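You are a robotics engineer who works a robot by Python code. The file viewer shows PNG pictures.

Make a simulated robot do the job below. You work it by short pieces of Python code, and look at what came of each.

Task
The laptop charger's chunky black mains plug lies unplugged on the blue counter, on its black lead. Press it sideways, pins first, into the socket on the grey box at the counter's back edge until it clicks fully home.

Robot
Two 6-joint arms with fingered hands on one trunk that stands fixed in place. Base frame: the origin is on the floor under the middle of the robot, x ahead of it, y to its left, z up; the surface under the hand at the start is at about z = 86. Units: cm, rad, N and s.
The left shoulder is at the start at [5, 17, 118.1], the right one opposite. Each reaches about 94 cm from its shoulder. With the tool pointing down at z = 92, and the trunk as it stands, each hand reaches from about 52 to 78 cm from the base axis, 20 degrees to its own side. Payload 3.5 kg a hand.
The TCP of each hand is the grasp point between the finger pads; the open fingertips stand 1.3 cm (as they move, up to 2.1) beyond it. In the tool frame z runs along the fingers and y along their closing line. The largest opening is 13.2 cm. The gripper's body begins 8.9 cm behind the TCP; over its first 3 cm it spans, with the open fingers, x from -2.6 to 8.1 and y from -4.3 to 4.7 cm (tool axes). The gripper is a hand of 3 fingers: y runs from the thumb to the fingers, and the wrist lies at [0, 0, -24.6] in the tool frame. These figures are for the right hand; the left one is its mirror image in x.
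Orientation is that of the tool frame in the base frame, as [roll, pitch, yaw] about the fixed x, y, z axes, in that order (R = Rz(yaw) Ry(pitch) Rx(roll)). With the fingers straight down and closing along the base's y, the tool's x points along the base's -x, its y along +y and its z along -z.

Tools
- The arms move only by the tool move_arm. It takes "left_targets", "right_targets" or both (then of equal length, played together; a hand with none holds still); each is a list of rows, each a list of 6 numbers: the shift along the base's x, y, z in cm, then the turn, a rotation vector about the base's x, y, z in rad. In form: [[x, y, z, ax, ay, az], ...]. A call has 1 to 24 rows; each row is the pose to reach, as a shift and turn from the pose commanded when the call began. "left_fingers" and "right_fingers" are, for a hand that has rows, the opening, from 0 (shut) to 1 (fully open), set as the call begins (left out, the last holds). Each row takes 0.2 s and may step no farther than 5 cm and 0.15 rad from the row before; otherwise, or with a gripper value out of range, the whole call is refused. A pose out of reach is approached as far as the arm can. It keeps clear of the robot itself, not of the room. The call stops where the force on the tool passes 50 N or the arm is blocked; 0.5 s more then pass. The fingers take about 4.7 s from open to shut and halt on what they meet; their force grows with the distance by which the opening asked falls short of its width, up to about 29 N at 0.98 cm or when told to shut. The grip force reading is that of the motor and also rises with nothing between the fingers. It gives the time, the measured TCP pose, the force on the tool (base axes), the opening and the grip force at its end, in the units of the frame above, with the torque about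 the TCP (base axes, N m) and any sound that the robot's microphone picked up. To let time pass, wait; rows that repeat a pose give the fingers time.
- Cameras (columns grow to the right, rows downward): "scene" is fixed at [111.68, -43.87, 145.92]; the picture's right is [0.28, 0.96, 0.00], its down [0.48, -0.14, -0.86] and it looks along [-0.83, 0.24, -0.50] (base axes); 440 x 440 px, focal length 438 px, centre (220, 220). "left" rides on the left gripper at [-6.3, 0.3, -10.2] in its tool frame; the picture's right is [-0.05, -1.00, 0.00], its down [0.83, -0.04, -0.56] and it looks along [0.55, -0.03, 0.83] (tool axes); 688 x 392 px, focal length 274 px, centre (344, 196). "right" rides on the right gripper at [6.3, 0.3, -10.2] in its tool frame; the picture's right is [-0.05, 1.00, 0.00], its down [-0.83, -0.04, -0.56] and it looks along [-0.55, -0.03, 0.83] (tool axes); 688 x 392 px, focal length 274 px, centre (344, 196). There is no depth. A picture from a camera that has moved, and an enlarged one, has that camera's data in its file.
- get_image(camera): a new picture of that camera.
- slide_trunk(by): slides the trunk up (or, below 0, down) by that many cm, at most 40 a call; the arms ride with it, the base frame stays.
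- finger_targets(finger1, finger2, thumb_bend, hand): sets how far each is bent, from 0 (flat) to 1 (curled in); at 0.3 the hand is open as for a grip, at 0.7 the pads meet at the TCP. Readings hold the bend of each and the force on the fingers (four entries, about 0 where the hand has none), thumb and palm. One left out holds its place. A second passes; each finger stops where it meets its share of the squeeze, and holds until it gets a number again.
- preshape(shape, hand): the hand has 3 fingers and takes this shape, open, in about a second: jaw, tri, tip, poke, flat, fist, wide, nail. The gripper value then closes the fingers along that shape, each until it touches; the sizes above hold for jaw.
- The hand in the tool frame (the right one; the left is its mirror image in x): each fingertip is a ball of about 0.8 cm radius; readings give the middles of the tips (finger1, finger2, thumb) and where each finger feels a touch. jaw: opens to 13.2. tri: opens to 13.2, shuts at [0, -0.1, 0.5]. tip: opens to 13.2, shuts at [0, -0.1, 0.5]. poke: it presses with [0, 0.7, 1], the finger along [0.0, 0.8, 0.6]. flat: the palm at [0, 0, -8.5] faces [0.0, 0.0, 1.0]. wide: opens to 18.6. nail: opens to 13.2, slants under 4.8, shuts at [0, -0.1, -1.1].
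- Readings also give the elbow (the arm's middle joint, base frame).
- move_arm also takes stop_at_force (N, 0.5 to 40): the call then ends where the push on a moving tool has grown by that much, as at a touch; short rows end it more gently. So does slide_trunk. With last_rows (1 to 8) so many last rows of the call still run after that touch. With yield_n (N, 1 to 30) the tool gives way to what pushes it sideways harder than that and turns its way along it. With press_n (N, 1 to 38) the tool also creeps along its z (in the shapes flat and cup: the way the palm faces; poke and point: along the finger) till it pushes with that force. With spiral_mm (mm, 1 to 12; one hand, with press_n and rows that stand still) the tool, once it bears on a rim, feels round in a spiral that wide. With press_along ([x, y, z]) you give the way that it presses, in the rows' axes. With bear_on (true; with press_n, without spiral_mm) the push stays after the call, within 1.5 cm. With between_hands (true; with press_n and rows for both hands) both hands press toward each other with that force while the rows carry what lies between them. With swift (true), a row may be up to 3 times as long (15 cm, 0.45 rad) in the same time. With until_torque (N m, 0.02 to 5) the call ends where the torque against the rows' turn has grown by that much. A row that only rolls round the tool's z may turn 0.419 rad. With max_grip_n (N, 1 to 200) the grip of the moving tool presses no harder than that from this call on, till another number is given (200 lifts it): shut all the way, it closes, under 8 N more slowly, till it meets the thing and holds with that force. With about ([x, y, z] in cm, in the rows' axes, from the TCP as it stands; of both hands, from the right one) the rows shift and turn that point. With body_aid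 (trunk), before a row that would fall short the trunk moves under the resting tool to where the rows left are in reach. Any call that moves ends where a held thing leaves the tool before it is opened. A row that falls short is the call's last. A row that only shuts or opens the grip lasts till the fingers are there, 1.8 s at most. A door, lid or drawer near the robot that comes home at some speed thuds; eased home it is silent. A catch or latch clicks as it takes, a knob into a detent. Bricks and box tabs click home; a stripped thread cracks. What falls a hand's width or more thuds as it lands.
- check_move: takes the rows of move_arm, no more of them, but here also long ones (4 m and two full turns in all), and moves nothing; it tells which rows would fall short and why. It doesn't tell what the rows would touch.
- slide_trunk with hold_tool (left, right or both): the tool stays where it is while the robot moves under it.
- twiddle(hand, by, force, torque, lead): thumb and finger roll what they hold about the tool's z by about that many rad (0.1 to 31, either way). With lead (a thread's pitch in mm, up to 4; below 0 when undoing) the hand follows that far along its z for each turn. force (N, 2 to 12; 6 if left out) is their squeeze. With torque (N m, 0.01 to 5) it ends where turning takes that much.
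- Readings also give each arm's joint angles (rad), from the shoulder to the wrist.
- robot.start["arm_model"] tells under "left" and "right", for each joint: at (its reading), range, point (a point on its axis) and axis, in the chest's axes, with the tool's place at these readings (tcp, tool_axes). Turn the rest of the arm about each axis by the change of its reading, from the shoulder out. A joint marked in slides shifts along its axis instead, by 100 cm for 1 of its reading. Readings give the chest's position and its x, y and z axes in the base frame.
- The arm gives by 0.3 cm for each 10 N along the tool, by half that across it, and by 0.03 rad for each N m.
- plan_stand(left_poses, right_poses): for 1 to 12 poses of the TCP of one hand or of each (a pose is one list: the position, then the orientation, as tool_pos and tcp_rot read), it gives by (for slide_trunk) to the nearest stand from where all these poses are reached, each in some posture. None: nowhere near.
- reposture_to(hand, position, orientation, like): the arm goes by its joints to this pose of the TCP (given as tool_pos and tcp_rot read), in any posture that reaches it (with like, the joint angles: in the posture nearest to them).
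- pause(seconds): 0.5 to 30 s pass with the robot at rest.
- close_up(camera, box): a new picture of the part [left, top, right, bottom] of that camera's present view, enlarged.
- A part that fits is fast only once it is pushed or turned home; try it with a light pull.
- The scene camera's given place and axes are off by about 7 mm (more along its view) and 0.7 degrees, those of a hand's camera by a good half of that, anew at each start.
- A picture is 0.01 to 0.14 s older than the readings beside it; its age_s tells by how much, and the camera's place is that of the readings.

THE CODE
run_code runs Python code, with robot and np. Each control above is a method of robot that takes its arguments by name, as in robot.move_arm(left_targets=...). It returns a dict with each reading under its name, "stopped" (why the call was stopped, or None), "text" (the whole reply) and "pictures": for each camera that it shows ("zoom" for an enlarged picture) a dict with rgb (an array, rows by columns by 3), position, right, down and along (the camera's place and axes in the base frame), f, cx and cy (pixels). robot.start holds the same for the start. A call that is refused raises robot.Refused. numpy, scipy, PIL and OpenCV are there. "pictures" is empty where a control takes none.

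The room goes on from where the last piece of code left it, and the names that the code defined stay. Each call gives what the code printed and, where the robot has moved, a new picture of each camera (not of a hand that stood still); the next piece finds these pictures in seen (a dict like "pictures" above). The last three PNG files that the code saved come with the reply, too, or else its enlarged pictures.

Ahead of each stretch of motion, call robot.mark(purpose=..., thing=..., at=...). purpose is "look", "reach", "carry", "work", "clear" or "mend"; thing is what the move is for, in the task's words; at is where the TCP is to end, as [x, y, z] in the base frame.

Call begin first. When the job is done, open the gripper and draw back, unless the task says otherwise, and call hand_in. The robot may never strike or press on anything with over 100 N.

Request:
begin()

```text
The code runs in /workdir/runs/start0.
t: 0.0
left_tool_pos: [66.56, -4.26, 113.44]
left_tcp_rot: [-3.141, 0.001, -3.141]
left_contact_force: [0.0, -0.3, 0.3]
left_ft_torque: [0.01, -0.01, 0.01]
left_gripper_width: 13.2
left_grip_force: 0.1
left_shape: jaw
left_bend: [0.3, 0.3, 0.3]
left_finger forces: [0.0, 0.0, 0.1, 0.1, 0.1, 0.1]
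left_fingertips: [[-1.24, 7.44, 0.52], [1.27, 7.41, 0.51], [0.07, -7.55, 0.44]]
left_joint angles: [-0.332, 1.868, 0.0, 0.26, 0.0, -1.868, 1.902]
left_elbow: [57.53, -1.13, 135.2]
right_tool_pos: [40.42, -53.52, 113.38]
right_tcp_rot: [3.14, 0.001, -3.14]
right_contact_force: [-0.7, -1.0, 0.0]
right_ft_torque: [0.0, -0.01, -0.02]
right_gripper_width: 13.2
right_grip_force: 0.1
right_shape: jaw
right_bend: [0.3, 0.3, 0.3]
right_finger forces: [0.1, 0.1, 0.0, 0.0, 0.1, 0.0]
right_fingertips: [[1.17, 7.37, 0.42], [-1.23, 7.42, 0.46], [-0.07, -7.43, 0.4]]
right_joint angles: [0.798, 1.944, 0.0, 0.126, 0.0, -1.944, -2.368]
right_elbow: [34.1, -46.69, 134.28]
trunk travel left (down, up): [-66.6, 4.4]
chest position: [0.05, 0.02, 118.06]
chest axes: [[1.0, 0.0, -0.0001], [0.0, 1.0, 0.0007], [0.0001, -0.0007, 1.0]]
at 0 s; pictures: scene, right, left
```

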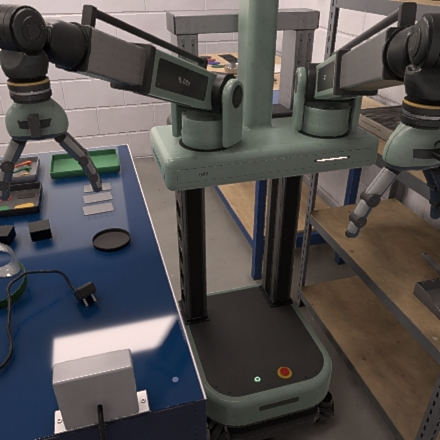

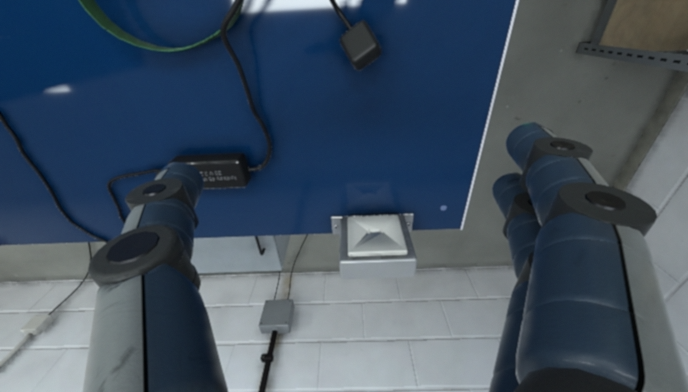

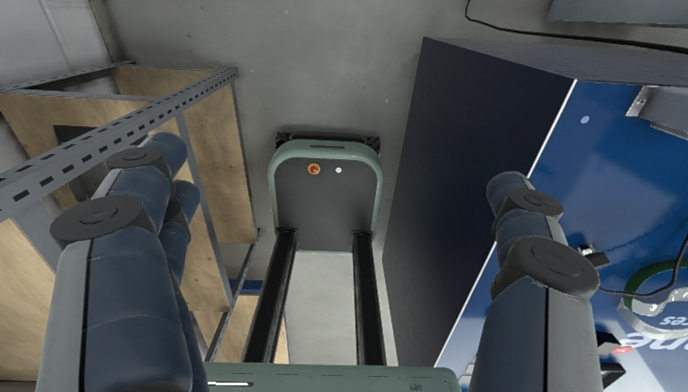

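```python
from PIL import Image
import json
S=robot.start
for k,v in S.items():
    if k not in('pictures','text'): print(k,v)
for c,p in S['pictures'].items():
    print(c,{k:(v if k!='rgb' else v.shape) for k,v in p.items()})
def save(p,name,scale=1):
    im=Image.fromarray(np.asarray(p['rgb']).astype(np.uint8))
    if scale!=1: im=im.resize((int(im.width*scale),int(im.height*scale)),Image.LANCZOS)
    im.save(name)
z1=robot.close_up(camera='scene',box=[50,260,130,340])['pictures']['zoom']
z2=robot.close_up(camera='right',box=[310,0,420,85])['pictures']['zoom']
z3=robot.close_up(camera='right',box=[320,190,435,290])['pictures']['zoom']
for z in (z1,z2,z3): print({k:(v if k!='rgb' else v.shape) for k,v in z.items()})
```

```text
stopped None
t 0.0
left_tool_pos [66.56, -4.26, 113.44]
left_tcp_rot [-3.141, 0.001, -3.141]
left_contact_force [0.0, -0.3, 0.3]
left_ft_torque [0.01, -0.01, 0.01]
left_gripper_width 13.2
left_grip_force 0.1
left_shape jaw
left_bend [0.3, 0.3, 0.3]
left_finger forces [0.0, 0.0, 0.1, 0.1, 0.1, 0.1]
left_fingertips [[-1.24, 7.44, 0.52], [1.27, 7.41, 0.51], [0.07, -7.55, 0.44]]
left_joint angles [-0.332, 1.868, 0.0, 0.26, 0.0, -1.868, 1.902]
left_elbow [57.53, -1.13, 135.2]
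right_tool_pos [40.42, -53.52, 113.38]
right_tcp_rot [3.14, 0.001, -3.14]
right_contact_force [-0.7, -1.0, 0.0]
right_ft_torque [0.0, -0.01, -0.02]
right_gripper_width 13.2
right_grip_force 0.1
right_shape jaw
right_bend [0.3, 0.3, 0.3]
right_finger forces [0.1, 0.1, 0.0, 0.0, 0.1, 0.0]
right_fingertips [[1.17, 7.37, 0.42], [-1.23, 7.42, 0.46], [-0.07, -7.43, 0.4]]
right_joint angles [0.798, 1.944, 0.0, 0.126, 0.0, -1.944, -2.368]
right_elbow [34.1, -46.69, 134.28]
trunk travel left (down, up) [-66.6, 4.4]
chest position [0.05, 0.02, 118.06]
chest axes [[1.0, 0.0, -0.0001], [0.0, 1.0, 0.0007], [0.0001, -0.0007, 1.0]]
arm_model {'left': {'at': [-0.33126, 1.86785, 0.00017, 0.26075, 0.0, -1.86785, 1.90206], 'range': [[-1.8675, 1.8675], [0.66323, 2.40855], [0.0, 0.0], [0.0, 0.27925], [-2.86234, 2.86234], [-2.00713, 2.00713], [-3.00197, 3.00197]], 'point': [[4.99, 17.07, -12.94], [4.99, 17.08, 0.06], [32.11, 7.76, 8.85], [57.49, -0.97, 17.08], [57.49, -0.97, 17.08], [66.54, -4.07, 20.01], [66.54, -4.08, 13.51]], 'axis': [[-0.0001, 0.0007, 1.0], [-0.3252, -0.9457, 0.0006], [0.0, 0.0, 0.0], [0.9042, -0.3107, 0.293], [-0.9042, 0.3107, -0.293], [-0.3252, -0.9457, 0.0006], [-0.0001, 0.0007, 1.0]], 'slides': [False, False, False, True, False, False, False], 'tcp': [66.54, -4.09, -4.63], 'tool_axes': [[-1.0, -0.0001, -0.0001], [-0.0001, 1.0, -0.0007], [0.0001, -0.0007, -1.0]]}, 'right': {'at': [0.79762, 1.94465, 0.0, 0.12549, 0.0, -1.94465, -2.36859], 'range': [[-1.8675, 1.8675], [0.66323, 2.40855], [0.0, 0.0], [0.0, 0.27925], [-2.86234, 2.86234], [-2.00713, 2.00713], [-3.00197, 3.00197]], 'point': [[4.99, -16.93, -12.92], [4.99, -16.92, 0.08], [24.49, -36.9, 11.05], [33.95, -46.6, 16.38], [33.95, -46.6, 16.38], [40.45, -53.26, 20.04], [40.45, -53.26, 13.54]], 'axis': [[0.0001, -0.0007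, -1.0], [-0.7157, -0.6984, 0.0004], [0.0, 0.0, 0.0], [0.6501, -0.666, 0.3658], [0.6501, -0.666, 0.3658], [-0.7158, -0.6984, 0.0004], [0.0001, -0.0007, -1.0]], 'slides': [False, False, False, True, False, False, False], 'tcp': [40.45, -53.28, -4.6], 'tool_axes': [[-1.0, 0.0, -0.0001], [0.0, 1.0, -0.0007], [0.0001, -0.0007, -1.0]]}}
scene {'position': array([111.68, -43.87, 145.92]), 'right': array([0.279 , 0.9603, 0.    ]), 'down': array([ 0.4835, -0.1405, -0.864 ]), 'along': array([-0.8297,  0.2411, -0.5035]), 'f': 438.1, 'cx': 220.0, 'cy': 220.0, 'age_s': 0.051, 'rgb': (440, 440, 3)}
right {'position': array([ 34.26, -53.06, 123.49]), 'right': array([ 5.240e-02,  9.987e-01, -8.000e-04]), 'down': array([ 0.8305, -0.0431,  0.5554]), 'along': array([ 0.5546, -0.0297, -0.8316]), 'f': 273.8, 'cx': 344.0, 'cy': 196.0, 'age_s': 0.039, 'rgb': (392, 688, 3)}
left {'position': array([ 72.86,  -4.02, 123.59]), 'right': array([ 5.370e-02, -9.985e-01,  4.000e-04]), 'down': array([-0.831 , -0.0444,  0.5545]), 'along': array([-0.5537, -0.0301, -0.8321]), 'f': 273.8, 'cx': 344.0, 'cy': 196.0, 'age_s': 0.023, 'rgb': (392, 688, 3)}
{'position': array([111.68, -43.87, 145.92]), 'right': array([0.279 , 0.9603, 0.    ]), 'down': array([ 0.4835, -0.1405, -0.864 ]), 'along': array([-0.8297,  0.2411, -0.5035]), 'f': 2409.4, 'cx': 935.0, 'cy': -220.0, 'age_s': 0.051, 'rgb': (440, 440, 3)}
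{'position': array([ 34.26, -53.06, 123.49]), 'right': array([ 5.240e-02,  9.987e-01, -8.000e-04]), 'down': array([ 0.8305, -0.0431,  0.5554]), 'along': array([ 0.5546, -0.0297, -0.8316]), 'f': 1262.7, 'cx': 247.2, 'cy': 903.9, 'age_s': 0.039, 'rgb': (392, 688, 3)}
{'position': array([ 34.26, -53.06, 123.49]), 'right': array([ 5.240e-02,  9.987e-01, -8.000e-04]), 'down': array([ 0.8305, -0.0431,  0.5554]), 'along': array([ 0.5546, -0.0297, -0.8316]), 'f': 1073.3, 'cx': 212.7, 'cy': 23.5, 'age_s': 0.039, 'rgb': (392, 688, 3)}
at 0 s; pictures: 002_zoom.png, 003_zoom.png, 004_zoom.png
```

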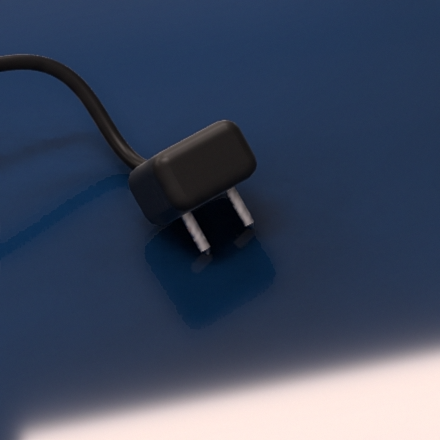

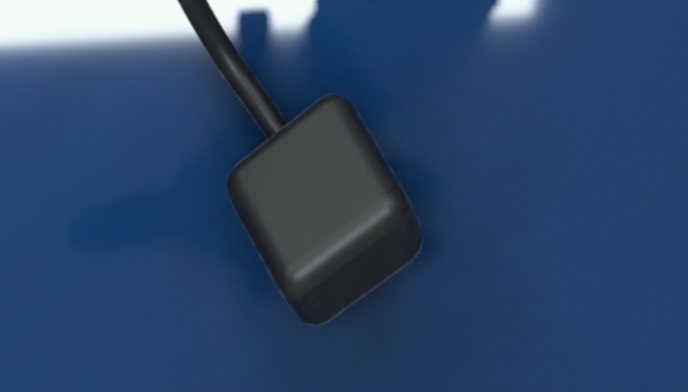

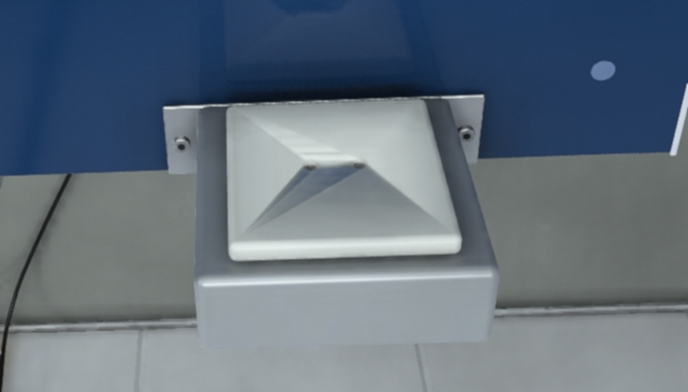

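```python
zs=robot.close_up(camera='scene',box=[66,274,106,314])['pictures']['zoom']
zl=robot.close_up(camera='left',box=[560,225,660,285])['pictures']['zoom']
zl2=robot.close_up(camera='left',box=[580,70,688,150])['pictures']['zoom']
save(zs,'a.png',2);save(zl,'b.png',1.5);save(zl2,'c.png',1.5)
def ray(p,u,v):
    d=np.array(p['along'])+np.array(p['right'])*(u-p['cx'])/p['f']+np.array(p['down'])*(v-p['cy'])/p['f']
    return np.array(p['position'],float),d/np.linalg.norm(d)
def onz(p,u,v,z):
    o,d=ray(p,u,v); return o+d*(z-o[2])/d[2]
def proj(p,X):
    d=np.array(X,float)-p['position']; a=d@p['along']
    return np.stack([p['cx']+p['f']*(d@p['right'])/a,p['cy']+p['f']*(d@p['down'])/a],-1)
def tri(*obs):
    A=np.zeros((3,3));b=np.zeros(3);R=[ray(*o) for o in obs]
    for o,d in R:
        M=np.eye(3)-np.outer(d,d);A+=M;b+=M@o
    X=np.linalg.solve(A,b)
    return X.round(2),[round(float(np.linalg.norm(np.cross(X-o,d))),2) for o,d in R]
print(onz(z1,207,252,86),onz(z1,250,226,86))
print(onz(z2,320,200,88))
print(onz(z3,163,106,86),onz(z3,485,94,86))
```

```text
[ 38.70952189 -50.69055895  86.        ] [ 37.6625234  -49.10158303  86.        ]
[ 37.20347183 -51.4458755   88.        ]
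[ 63.53502126 -56.82664691  86.        ] [ 63.60095531 -42.64987838  86.        ]
at 0 s; pictures: a.png, b.png, c.png
```

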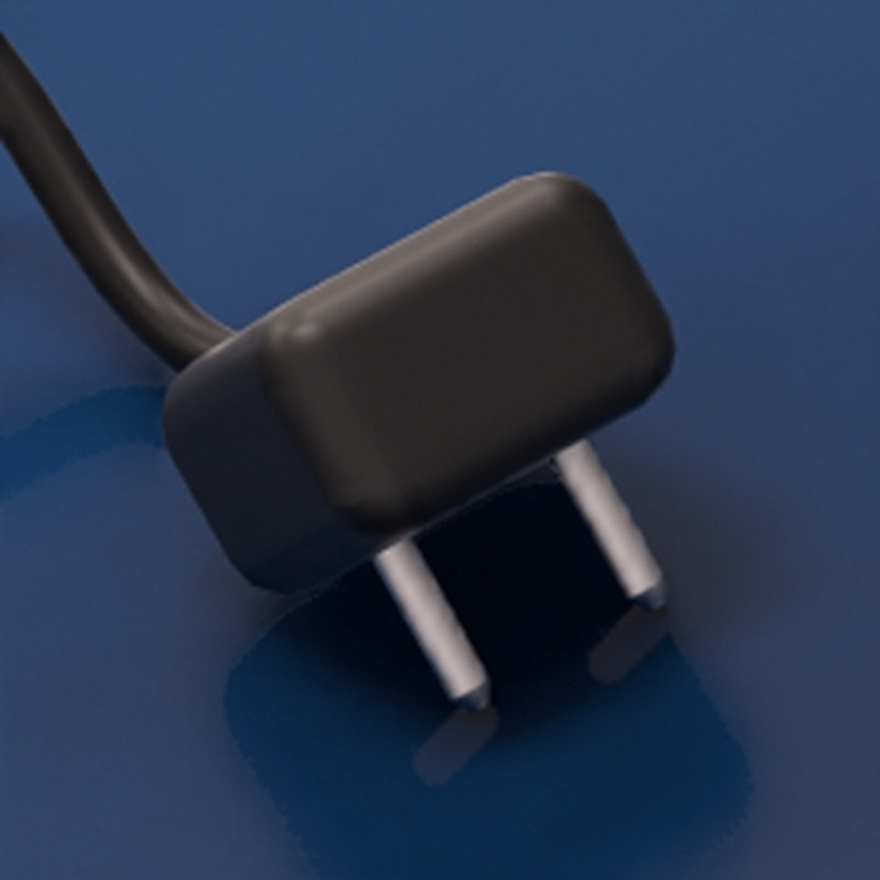

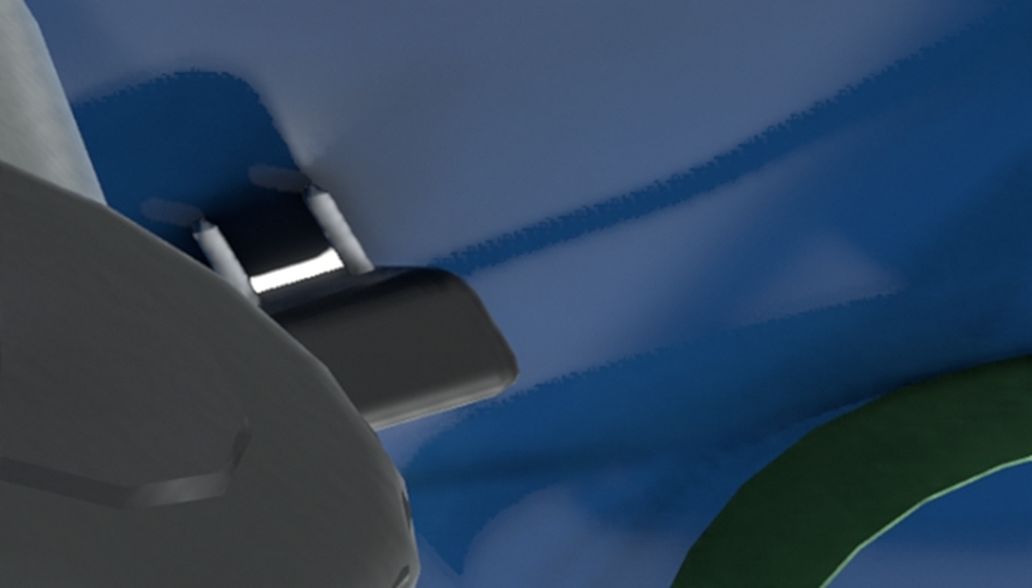

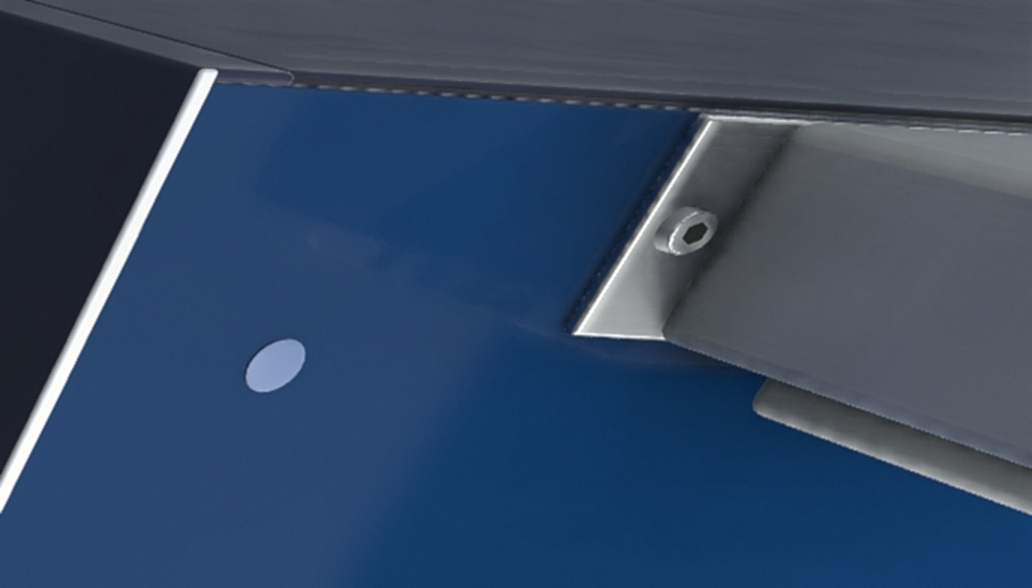

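```python
print('pinA',tri((zs,476/2,703/2),(zl,308/1.5,189/1.5)))
print('pinB',tri((zs,652/2,602/2),(zl,198/1.5,222/1.5)))
print('dot',tri((zl2,275/1.5,365/1.5),(z3,603,70.5)))
print('flange',tri((zl2,573/1.5,334/1.5),(z3,485,95)))
print('screw',tri((zl2,695/1.5,233/1.5),(z3,467,135)))
zb=robot.close_up(camera='scene',box=[40,330,150,440])['pictures']['zoom']
zb2=robot.close_up(camera='scene',box=[125,350,215,440])['pictures']['zoom']
zsock=robot.close_up(camera='right',box=[340,210,420,262])['pictures']['zoom']
save(zb,'a.png',2);save(zb2,'b.png',2);save(zsock,'c.png',2)
```

```text
pinA (array([ 40.19, -50.54,  87.02]), [0.13, 0.13])
pinB (array([ 39.25, -48.95,  87.02]), [0.14, 0.14])
dot (array([ 62.42, -37.83,  86.31]), [0.08, 0.08])
flange (array([ 63.34, -42.83,  86.52]), [0.09, 0.09])
screw (array([ 65.29, -43.52,  86.85]), [0.1, 0.1])
at 0 s; pictures: a.png, b.png, c.png
```

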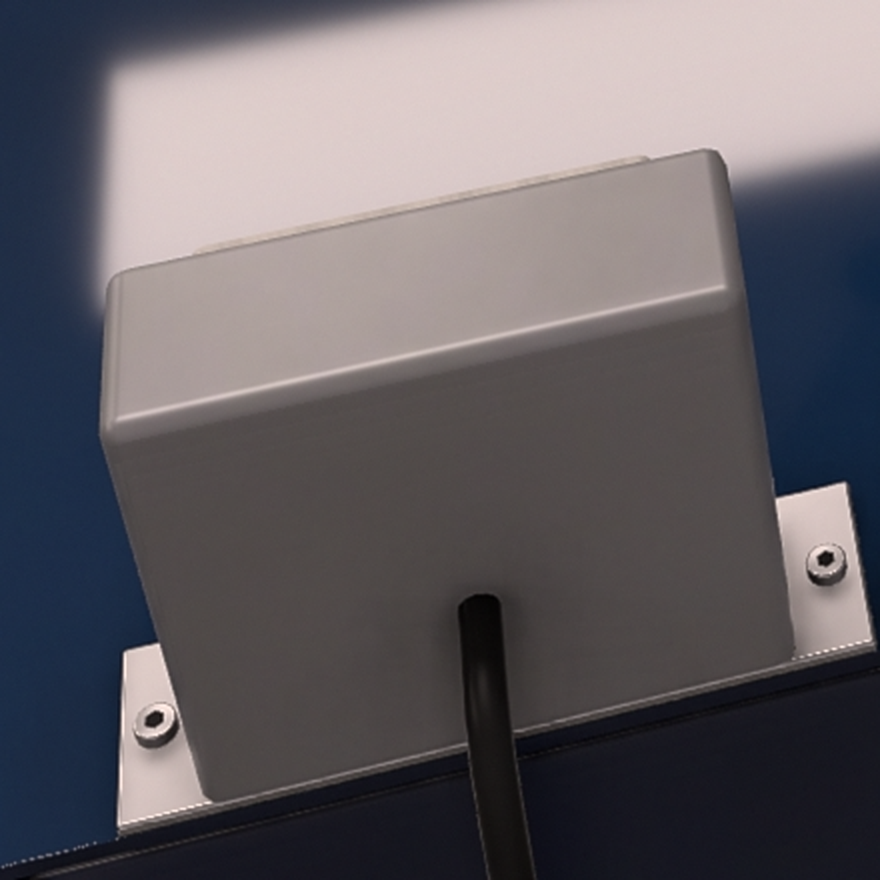

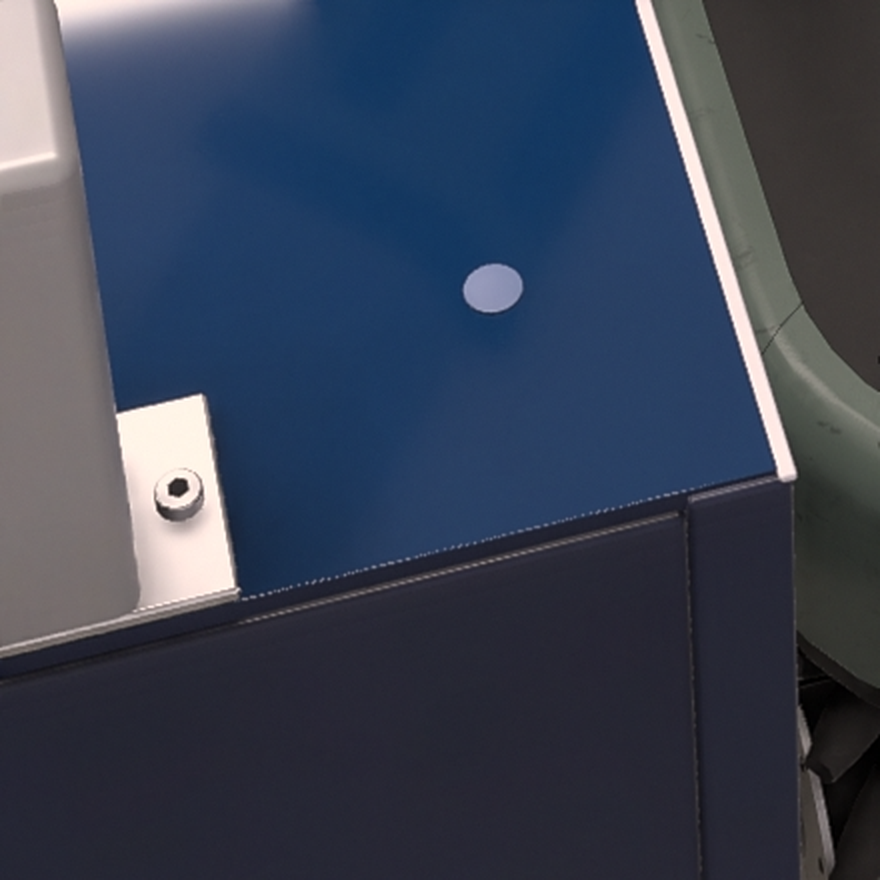

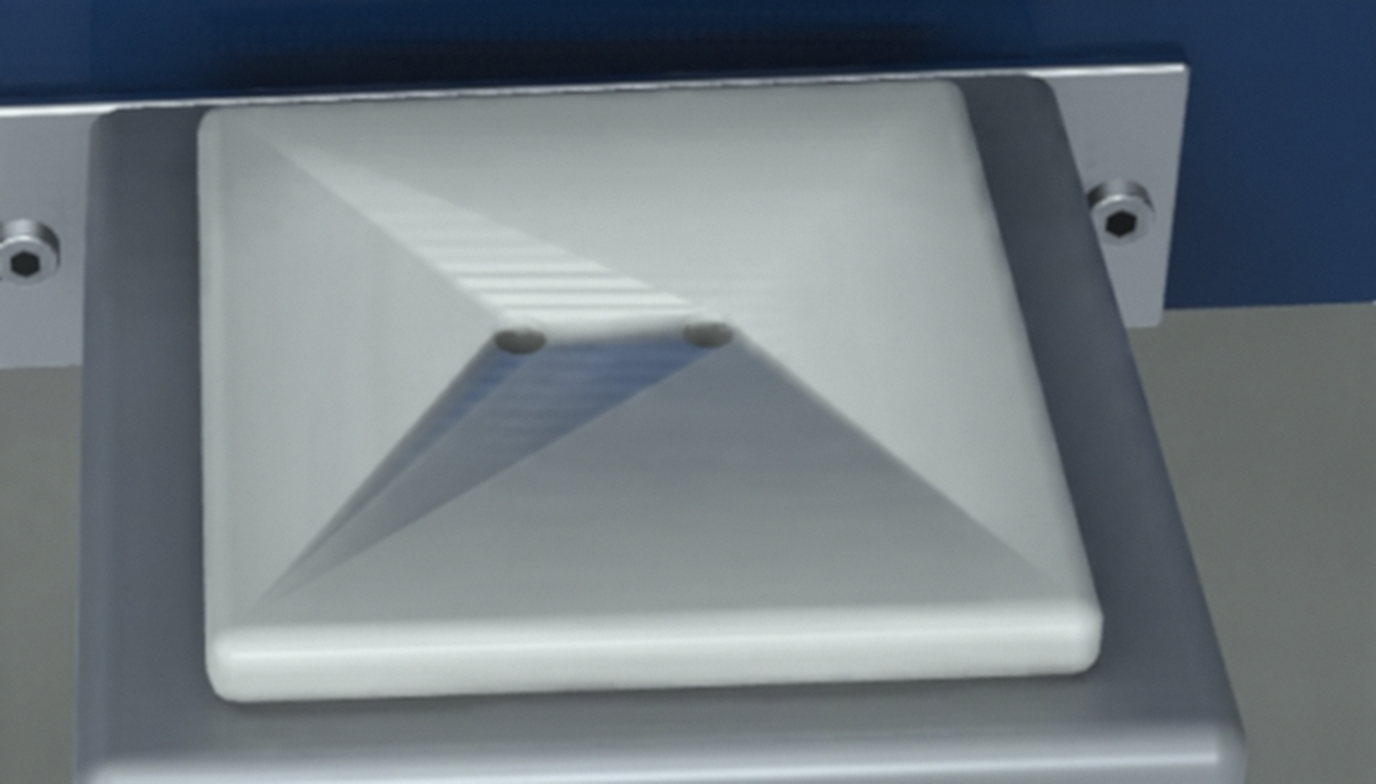

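```python
zh=robot.close_up(camera='scene',box=[0,90,120,210])['pictures']['zoom']
zc=robot.close_up(camera='scene',box=[0,220,170,390])['pictures']['zoom']
zp=robot.close_up(camera='right',box=[304,10,420,76])['pictures']['zoom']
save(zh,'a.png',2);save(zc,'b.png',2);save(zp,'c.png',2)
```

```text
at 0 s; pictures: a.png, b.png, c.png
```

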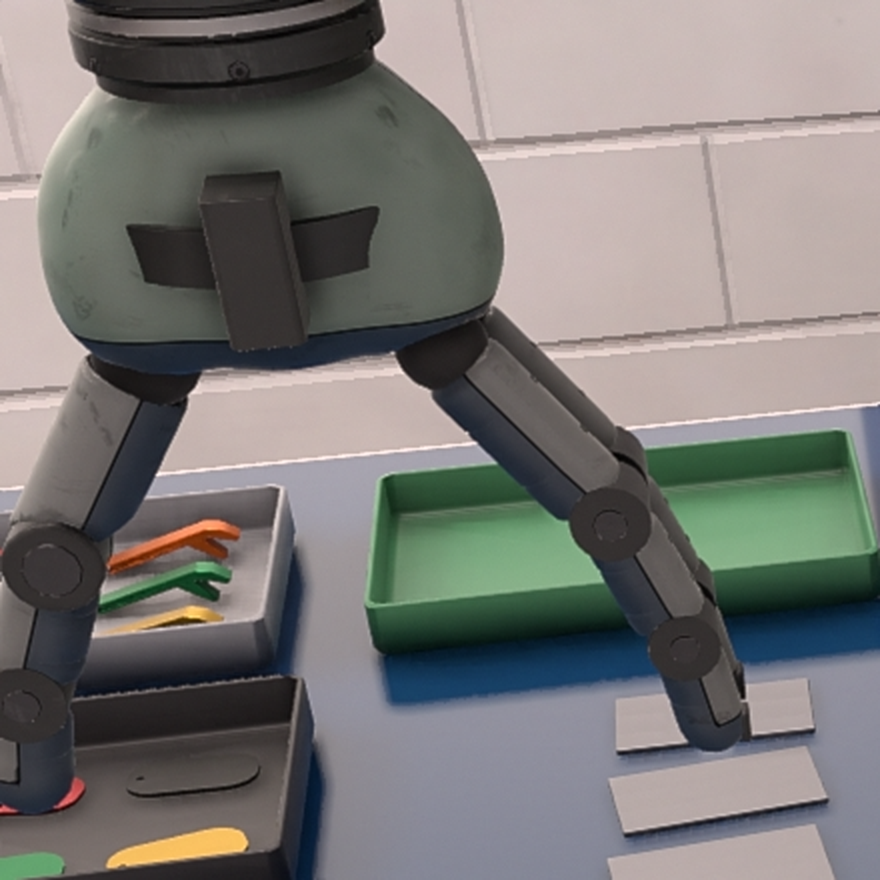

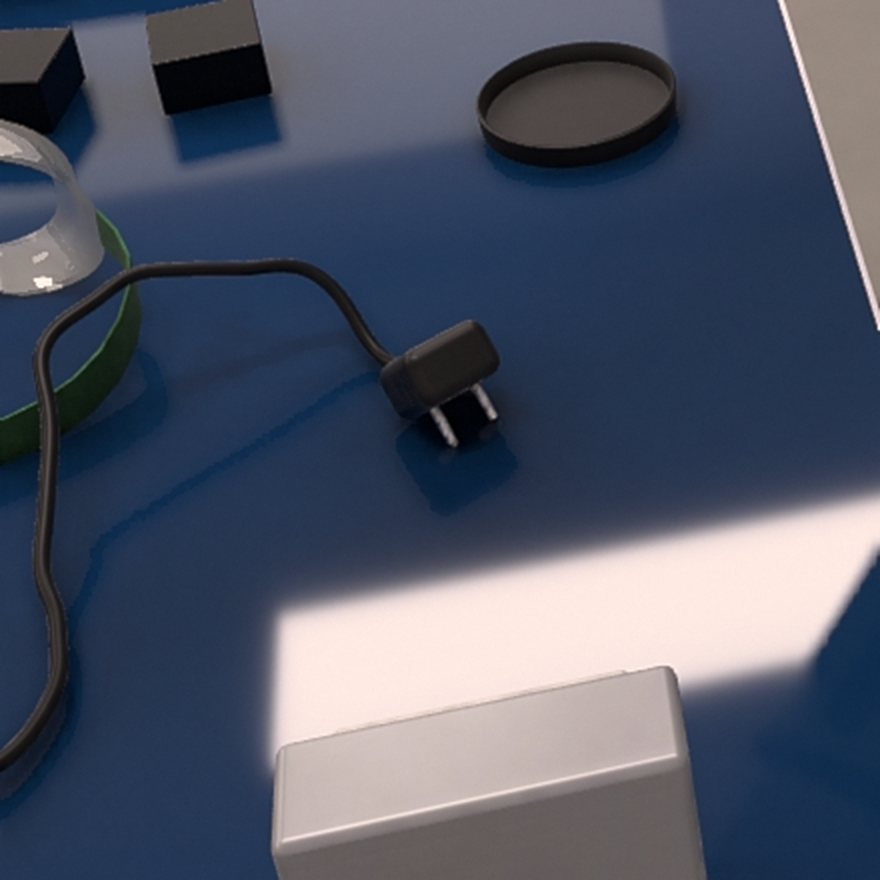

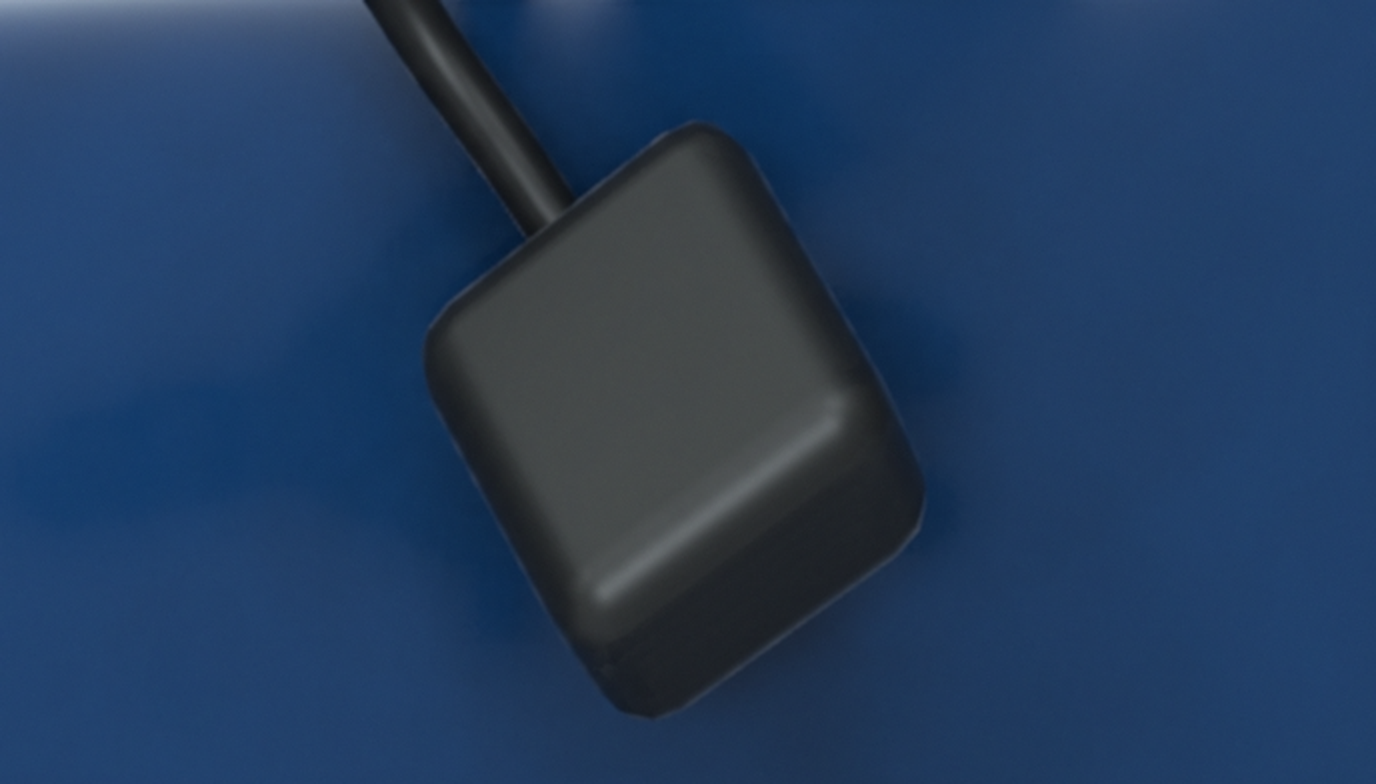

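```python
from scipy.optimize import least_squares
from scipy.spatial.transform import Rotation as Ro
from PIL import ImageDraw
np.set_printoptions(precision=3,suppress=True,linewidth=160)
def corr(p,e):
    Rm=np.stack([p['right'],p['down'],p['along']],1).astype(float)
    q=dict(p); q['position']=np.array(p['position'],float)+Rm@e[:3]
    R2=Rm@Ro.from_rotvec(e[3:6]).as_matrix()
    q['right'],q['down'],q['along']=R2.T
    return q
def rays(p,uv):
    uv=np.atleast_2d(np.array(uv,float))
    d=p['along'][None]+p['right'][None]*((uv[:,0]-p['cx'])/p['f'])[:,None]+p['down'][None]*((uv[:,1]-p['cy'])/p['f'])[:,None]
    return d/np.linalg.norm(d,axis=1)[:,None]
def sil(p,uv,c,Rm,h,r):
    d=rays(p,uv)@Rm; o=(p['position']-c)@Rm
    t0=-(d@o); lo=t0-12; hi=t0+12
    def f(t):
        q=np.abs(o[None]+d*t[:,None])-(np.array(h)-r)
        return np.linalg.norm(np.maximum(q,0),axis=1)+np.minimum(q.max(1),0)-r
    for _ in range(40):
        m1=lo+(hi-lo)*.382;m2=lo+(hi-lo)*.618;k=f(m1)<f(m2)
        hi=np.where(k,m2,hi);lo=np.where(k,lo,m1)
    return f((lo+hi)/2)
def pres(p,uv,X):
    dist=np.linalg.norm(np.array(X)-p['position'])
    d=rays(p,uv)[0]; v=np.array(X)-p['position']
    return v-d*(v@d)
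Sp=np.array([(424,360),(430,325),(460,293),(520,244),(600,185),(660,135),(695,120),(730,133),(760,170),(830,285),(890,400),(925,490),(921,528),(895,556),(800,624),(690,703),(652,718),(615,705),(560,625),(490,505),(440,415)])/2
Ss=np.array([(240,333),(300,295),(400,242),(510,182),(545,172),(590,188),(625,240),(665,315),(675,355),(665,390),(620,420),(500,482),(430,522),(330,577),(280,594),(245,580),(205,520),(170,455),(163,420),(175,380)])/2
Sl=np.array([(380,268),(440,268),(470,285),(500,335),(518,372),(505,392),(440,412),(385,428)])/1.5
Fp=np.array([(199,140),(202,400),(206,650),(240,701),(650,688),(1070,674),(1101,620),(1035,360),(965,100),(900,82),(600,94),(260,107)])/2
Fs=np.array([(215,243),(420,200),(635,157)])/2
Fl=np.array([(754,405),(790,422),(900,464),(1020,510)])/1.5
Bs=np.array([(125,270),(400,211),(700,150),(727,165),(745,295),(770,470),(790,620),(107,285),(100,430),(150,610),(195,770)])/2
Br=np.array([(197,130),(195,270),(198,340),(230,348),(470,341),(492,325),(498,268),(470,175)])
def unpack(x):
    return dict(es=x[0:6],er=x[6:12],el=x[12:18],zt=x[18],c=x[19:22],rpy=x[22:25],h=x[25:28],r=x[28],po=x[29],pl=x[30],
      bx=x[31],by=x[32],byaw=x[33],fw=x[34],fd=x[35],sw=x[36],sh=x[37],dot=x[38:40],hz=x[40],ft=x[41],fh=x[42],bw=x[43],bh=x[44],fz=x[45],hs=x[46])
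def res0(x):
    P=unpack(x);R=[]
    cs=lambda p:corr(p,P['es']);cr=lambda p:corr(p,P['er']);cl=lambda p:corr(p,P['el'])
    R+=list(P['es']/np.array([.4,.4,.7,.008,.008,.008]))+list(P['er']/np.array([.22,.22,.35,.0045,.0045,.0045]))+list(P['el']/np.array([.22,.22,.35,.0045,.0045,.0045]))
    s=0.03
    Rp=Ro.from_euler('xyz',P['rpy']).as_matrix()
    for p,uv in((cr(zp),Sp),(cs(zs),Ss),(cl(zl),Sl)): R+=list(sil(p,uv,P['c'],Rp,P['h'],P['r'])/s)
    A=P['c']+Rp@[P['h'][0]+P['pl'],-P['hs'],P['po']];B=P['c']+Rp@[P['h'][0]+P['pl'],P['hs'],P['po']]
    for p,uv,X in((cs(zs),(477/2,705/2),A),(cs(zs),(653/2,604/2),B),(cl(zl),(308/1.5,187/1.5),A),(cl(zl),(198/1.5,220/1.5),B)): R+=list(pres(p,uv,X)/s)
    R+=[(A[2]-P['zt']-.05)/.04,(B[2]-P['zt']-.05)/.04,(P['hs']-.95)/.02]
    Rb=Ro.from_euler('z',P['byaw']).as_matrix();O=np.array([P['bx'],P['by'],P['zt']]);W=lambda v:O+Rb@np.array(v)
    D=[*P['dot'],P['zt']+.02]
    sR=W([0,P['sw'],P['sh']]);sL=W([0,-P['sw'],P['sh']]);fz=P['fz']
    fR=W([-P['fd'],P['fw'],fz]);bR=W([P['fd'],P['fw'],fz]);fL=W([-P['fd'],-P['fw'],fz]);bL=W([P['fd'],-P['fw'],fz])
    hL=W([-P['fd']-P['ft'],-P['hs'],P['hz']]);hR=W([-P['fd']-P['ft'],P['hs'],P['hz']])
    for p,uv,k,X in((cs(zb2),(493,288),2,D),(cl(zl2),(275,365),1.5,D),(cr(z3),(603,70.5),1,D),
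        (cs(zb2),(178,488),2,sR),(cl(zl2),(696,234),1.5,sR),(cr(zsock),(1121,223),2,sR),(cs(zb),(154,719),2,sL),(cr(zsock),(25,263),2,sL),
        (cs(zb2),(205,395),2,fR),(cl(zl2),(574,334),1.5,fR),(cr(zsock),(1187,67),2,fR),(cs(zb2),(236,589),2,bR),(cl(zl2),(708,118),1.5,bR),(cr(zsock),(1162,324),2,bR),
        (cs(zb),(124,651),2,fL),(cr(z3),(163,107),1,fL),(cs(zb),(118,825),2,bL),(cr(z3),(169,174),1,bL),(cr(zsock),(520,339),2,hL),(cr(zsock),(708,333),2,hR)):
        R+=list(pres(p,np.array(uv)/k,X)/s)
    fc=W([-P['fd']-P['ft']/2,0,P['hz']]);fh=[P['ft']/2,P['fh'],P['fh']]
    for p,uv in((cr(zsock),Fp),(cs(zb),Fs),(cl(zl2),Fl)): R+=list(sil(p,uv,fc,Rb,fh,.25)/.05)
    bc=W([0,0,P['bh']/2]);bh=[P['fd'],P['bw'],P['bh']/2]
    for p,uv in((cr(z3),Br),(cs(zb),Bs)): R+=list(sil(p,uv,bc,Rb,bh,.4)/.05)
    return np.array(R)
x0=np.r_[np.zeros(18),86.2,37.5,-51.3,88.3,0,0.95,0.52,1.1,1.8,2,.4,0.5,1.9,65.4,-49.8,0,7,2,6.3,.5,62.4,-37.8,6.5,1,4,5.5,12,.2,.95]
so=least_squares(res0,x0,loss='soft_l1',x_scale='jac')
P0=unpack(so.x);print(so.cost,len(so.fun))
sd=np.sqrt(np.diag(np.linalg.pinv(so.jac.T@so.jac)));SD=unpack(sd)
for k in P0: print(k,np.round(P0[k],3),'+-',np.round(SD[k],3))
print(so.fun.round(1))
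```

```text
16.343355260736004 180
es [-0.757  0.113 -0.203 -0.002  0.003  0.001] +- [0.307 0.263 0.39  0.002 0.003 0.002]
er [ 0.035  0.099  0.103  0.005  0.001 -0.001] +- [0.205 0.226 0.248 0.004 0.002 0.003]
el [-0.072  0.081  0.139 -0.003 -0.001  0.   ] +- [0.217 0.211 0.277 0.003 0.003 0.003]
zt 86.28 +- 0.322
c [ 37.398 -51.319  88.521] +- [0.257 0.205 0.325]
rpy [-0.002  0.85   0.542] +- [0.01  0.009 0.009]
h [1.185 1.767 1.985] +- [0.013 0.017 0.03 ]
r 0.586 +- 0.036
po -0.063 +- 0.061
pl 1.678 +- 0.024
bx 64.992 +- 0.224
by -49.737 +- 0.213
byaw -0.004 +- 0.004
fw 6.944 +- 0.041
fd 1.899 +- 0.016
sw 6.272 +- 0.039
sh 0.576 +- 0.041
dot [ 62.179 -37.772] +- [0.22  0.192]
hz 5.43 +- 0.058
ft 0.887 +- 0.029
fh 4.165 +- 0.031
bw 5.466 +- 0.033
bh 10.42 +- 0.082
fz 0.223 +- 0.035
hs 0.945 +- 0.012
[-1.9  0.3 -0.3 -0.2  0.4  0.1  0.2  0.5  0.3  1.1  0.2 -0.3 -0.3  0.4  0.4 -0.8 -0.2  0.  -0.4  0.1 -0.1  0.3 -0.5  0.1  0.2 -0.4  0.2  0.9 -0.5 -0.4  0.7
  0.  -0.1 -0.1 -0.2 -0.1 -0.9  0.3  0.6 -0.2  0.1  0.1  0.4  0.  -0.4 -0.  -0.4 -0.1  1.1  0.6 -0.6 -0.3 -0.5  0.3  0.2  0.6  0.4 -0.8 -0.4 -0.8  0.4  0.3
 -0.3  0.1  0.1  0.1  0.3  0.3 -0.2 -0.4  0.4 -0.  -0.4  0.1 -0.3  0.3 -0.5 -0.1  0.6  0.  -0.1 -0.3  0.1 -0.2 -0.1 -0.3  0.2 -0.1  0.3 -0.   0.2 -1.1 -0.3
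  0.9 -1.   0.3 -0.1 -0.6 -0.1 -0.5 -1.1  0.3  0.8 -0.9 -0.4 -0.7 -0.2 -0.3  0.1  0.5  0.2 -0.3  0.   0.6  0.2  0.3  0.8 -0.2  0.8 -0.7  0.6  0.5 -1.2  0.1
  0.2 -0.3 -0.1  0.8  0.2  0.6  1.  -0.8 -0.6 -0.4  0.3 -0.3  0.1  0.1  0.1 -0.1 -0.1 -0.1  0.   0.3  0.3 -0.6 -0.5 -0.5 -0.1  0.4  0.4 -0.1 -0.3 -0.4  0.3
  0.5 -0.1 -0.2 -0.3  0.   0.4  0.2 -0.4  0.6 -0.3  0.  -0.1 -0.1 -0.3 -0.2  0.4 -0.1  0.5 -0.  -0.  -0.5  0.3 -0.2  0.   0.2]
at 0 s; pictures: none, as the robot has not moved
```

```python
def pose(r): return np.array(r['right_tool_pos'],float),Ro.from_euler('xyz',r['right_tcp_rot']).as_matrix()
dl=np.radians(12)
Rpt=np.array([[np.sin(dl),0,np.cos(dl)],[0,-1,0],[np.cos(dl),0,-np.sin(dl)]])  # tool axes in plug frame (columns)
print(np.linalg.det(Rpt))
Rp=Ro.from_euler('xyz',[0,*P0['rpy'][1:]]).as_matrix()
Rg=Rp@Rpt
pg=P0['c']-0.4*Rp[:,0]-1.15*Rg[:,2]
ppre=pg-6.5*Rg[:,2]
p0,R0=pose(S)
def ease(n,k=0.2):
    t=(np.arange(n)+.5)/n; v=np.minimum(1,np.minimum(t,1-t)/k); s=np.cumsum(v); return s/s[-1]
def bez(P,s):
    P=[np.array(q,float) for q in P]
    while len(P)>1: P=[a*(1-s)+b*s for a,b in zip(P[:-1],P[1:])]
    return P[0]
def rows_to(pc,Rc,pts,R1,n,k=.2):
    rv=Ro.from_matrix(R1@Rc.T).as_rotvec()
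    return [[*(bez([pc,*pts],s)-pc),*(rv*s)] for s in ease(n,k)]
rows1=rows_to(p0,R0,[ppre-6*Rg[:,2],ppre],Rg,22,.15)
print(pg,ppre,np.array(rows1[-1]))
print(robot.check_move(right_targets=rows1)['text'])
Ri=Rpt.copy(); pi_=np.array([62.2-1.185-.4,-49.73,91.71])-1.15*Ri[:,2]
rel=lambda p,R:[*(p-p0),*Ro.from_matrix(R@R0.T).as_rotvec()]
print(robot.check_move(right_targets=[rows1[10],rows1[-1],rel(pg,Rg),rel(pg+[0,0,4],Rg),rel(pi_-[7,0,0],Ri),rel(pi_+[1,0,0],Ri)])['text'])
AM=S['arm_model']['right']
def fk(q):
    T=np.eye(4)
    for i in range(7):
        ax=np.array(AM['axis'][i]);d=q[i]-AM['at'][i];M=np.eye(4)
        if AM['slides'][i]: M[:3,3]=ax*d*100
        elif np.linalg.norm(ax)>.5:
            M[:3,:3]=Ro.from_rotvec(ax/np.linalg.norm(ax)*d).as_matrix();pt=np.array(AM['point'][i]);M[:3,3]=pt-M[:3,:3]@pt
        T=T@M
    return T[:3,:3]@AM['tcp']+T[:3,3]+S['chest position'],T[:3,:3]@np.array(AM['tool_axes']).T
def ik(p,R,q0):
    f=lambda q:np.r_[fk(q)[0]-p,30*Ro.from_matrix(fk(q)[1]@R.T).as_rotvec(),q[2]]
    return least_squares(f,q0).x
q=np.array(S['right_joint angles'])
for r in rows1[::3]:
    q=ik(p0+r[:3],Ro.from_rotvec(r[3:]).as_matrix()@R0,q)
print(q);q=ik(pg,Rg,q);print(q);q=ik(pi_-[7,0,0],Ri,q);print(q);q=ik(pi_,Ri,q);print(q)
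```

```text
1.0
[ 36.689 -51.746  89.824] [ 33.963 -53.388  95.492] [ -6.457   0.132 -17.888   0.661   0.187  -2.527]
every row is in reach
right fingertips at the last pose, as now bent (base frame): [[38.9, -58.9, 95.7], [37.1, -60.0, 94.5], [30.3, -46.7, 95.2]]
right hand would fall short: row 5, 6 (row 5: joint 3 at its end (1 is at the shoulder); short by 6.4 cm and 2.304 rad; another posture of the arm reaches the last pose; with body_aid the robot looks for a place from which the rows are in reach)
right fingertips at the last pose, as now bent (base frame): [[61.3, -57.0, 93.1], [60.8, -57.0, 90.7], [60.9, -42.1, 91.9]]
[ 1.16   1.545 -0.     0.046  0.507 -1.613 -0.127]
[ 1.092  1.423  0.     0.048  0.513 -1.474 -0.127]
[ 0.952  1.088 -0.     0.035  1.669 -0.929 -0.448]
[ 0.824  1.13   0.     0.074  1.703 -0.81  -0.411]
at 0 s; pictures: scene
```

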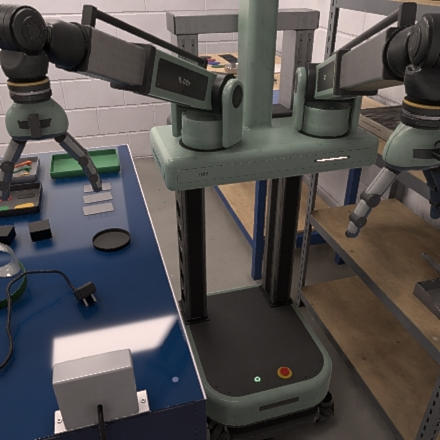

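```python
cmd=[p0.copy(),R0.copy()]
def show(r):
    for k in ('stopped','t','right_tool_pos','right_tcp_rot','right_contact_force','right_ft_torque','right_gripper_width','right_grip_force','right_finger forces','right_fingertips','chest position'): print(k,r.get(k))
def go(rows,**kw):
    r=robot.move_arm(right_targets=[[float(v) for v in w] for w in rows],**kw)
    cmd[0]=cmd[0]+np.array(rows[-1][:3]);cmd[1]=Ro.from_rotvec(rows[-1][3:]).as_matrix()@cmd[1]
    print('\n'.join(l for l in r['text'].split('\n') if not l.startswith('left')))
    return r
robot.mark(purpose='reach',thing='mains plug',at=[float(v) for v in pg])
r1=go(rows1,right_fingers=0.48)
print(cmd[0],Ro.from_matrix(pose(r1)[1]@cmd[1].T).as_rotvec())
uv=proj(corr(r1['pictures']['right'],P0['er']),P0['c']);print(uv)
zq=robot.close_up(camera='right',box=[int(uv[0]-100),int(uv[1]-57),int(uv[0]+100),int(uv[1]+57)])['pictures']['zoom']
from scipy.spatial import ConvexHull
sph=np.random.default_rng(0).normal(size=(1500,3));sph/=np.linalg.norm(sph,axis=1)[:,None]
def outline(p,c,Rm,h,r):
    pts=np.sign(sph)*(np.array(h)-r)+r*sph
    uv=proj(p,c+pts@Rm.T);return uv[ConvexHull(uv).vertices]
def overlay(p,name,boxes=(),pts=(),k=2):
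    im=Image.fromarray(np.asarray(p['rgb']).astype(np.uint8));im=im.resize((int(im.width*k),int(im.height*k)),Image.LANCZOS);d=ImageDraw.Draw(im)
    for b in boxes:
        o=outline(p,*b)*k;d.line([tuple(v) for v in np.r_[o,o[:1]]],fill=(255,0,0),width=1)
    for X in pts:
        u,v=proj(p,X)*k;d.ellipse([u-3,v-3,u+3,v+3],outline=(0,255,0))
    im.save(name)
overlay(corr(zq,P0['er']),'a.png',[(P0['c'],Rp,P0['h'],P0['r'])])
```

```text
t: 5.5
right_tool_pos: [34.06, -53.14, 95.42]
right_tcp_rot: [-3.138, -0.517, 0.536]
right_contact_force: [-0.2, -0.5, -0.7]
right_ft_torque: [0.02, -0.02, -0.01]
right_gripper_width: 6.32
right_grip_force: 0.1
right_shape: jaw
right_bend: [0.51, 0.51, 0.51]
right_finger forces: [0.0, 0.1, 0.0, 0.0, 0.1, 0.0]
right_fingertips: [[1.18, 3.98, 0.57], [-1.19, 4.03, 0.43], [-0.06, -4.12, 0.4]]
right_joint angles: [1.157, 1.546, 0.0, 0.044, 0.513, -1.614, -0.119]
right_elbow: [19.73, -50.38, 117.3]
right joints allow a turn about the tool's z of: [3.142, -2.793]
trunk travel left (down, up): [-66.6, 4.4]
chest position: [0.03, 0.02, 118.06]
chest axes: [[1.0, 0.0, 0.0], [0.0, 1.0, 0.0007], [0.0, -0.0007, 1.0]]
[ 33.963 -53.388  95.492] [ 0.005 -0.003 -0.004]
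Traceback (most recent call last):
  File "code7", line 13, in <module>
    uv=proj(corr(r1['pictures']['right'],P0['er']),P0['c']);print(uv)
                 ~~~~~~~~~~~~~~^^^^^^^^^
KeyError: 'right'
at 5 s; pictures: scene, right
```

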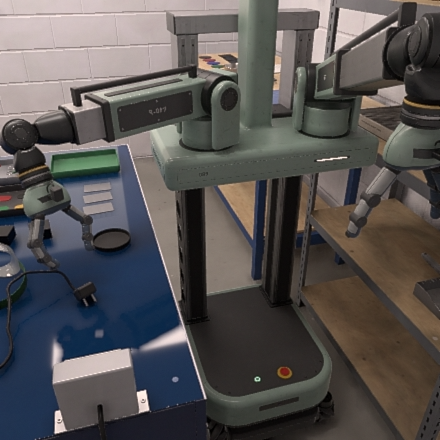

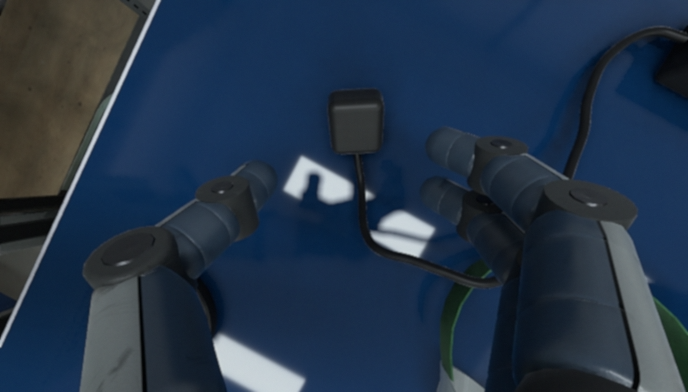

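```python
from scipy.spatial import ConvexHull
sph=np.random.default_rng(0).normal(size=(1500,3));sph/=np.linalg.norm(sph,axis=1)[:,None]
def outline(p,c,Rm,h,r):
    pts=np.sign(sph)*(np.array(h)-r)+r*sph
    uv=proj(p,c+pts@Rm.T);return uv[ConvexHull(uv).vertices]
def overlay(p,name,boxes=(),pts=(),k=2,gam=1):
    a=(255*(np.asarray(p['rgb'])/255.)**gam).astype(np.uint8)
    im=Image.fromarray(a);im=im.resize((int(im.width*k),int(im.height*k)),Image.LANCZOS);d=ImageDraw.Draw(im)
    for b in boxes:
        o=outline(p,*b)*k;d.line([tuple(v) for v in np.r_[o,o[:1]]],fill=(255,0,0),width=1)
    for X in pts:
        u,v=proj(p,X)*k;d.ellipse([u-3,v-3,u+3,v+3],outline=(0,255,0))
    im.save(name)
zq=robot.close_up(camera='right',box=[220,70,490,224])['pictures']['zoom']
zs2=robot.close_up(camera='scene',box=[10,190,130,310])['pictures']['zoom']
p1,R1=pose(r1)
tips=[(p1+R1@np.array(t),np.eye(3),[.8]*3,.8) for t in r1['right_fingertips']]
overlay(corr(zq,P0['er']),'a.png',[(P0['c'],Rp,P0['h'],P0['r'])]+tips,gam=.7)
overlay(corr(zs2,P0['es']),'b.png',[(P0['c'],Rp,P0['h'],P0['r'])]+tips,gam=.7)
```

```text
at 5 s; pictures: a.png, b.png
```

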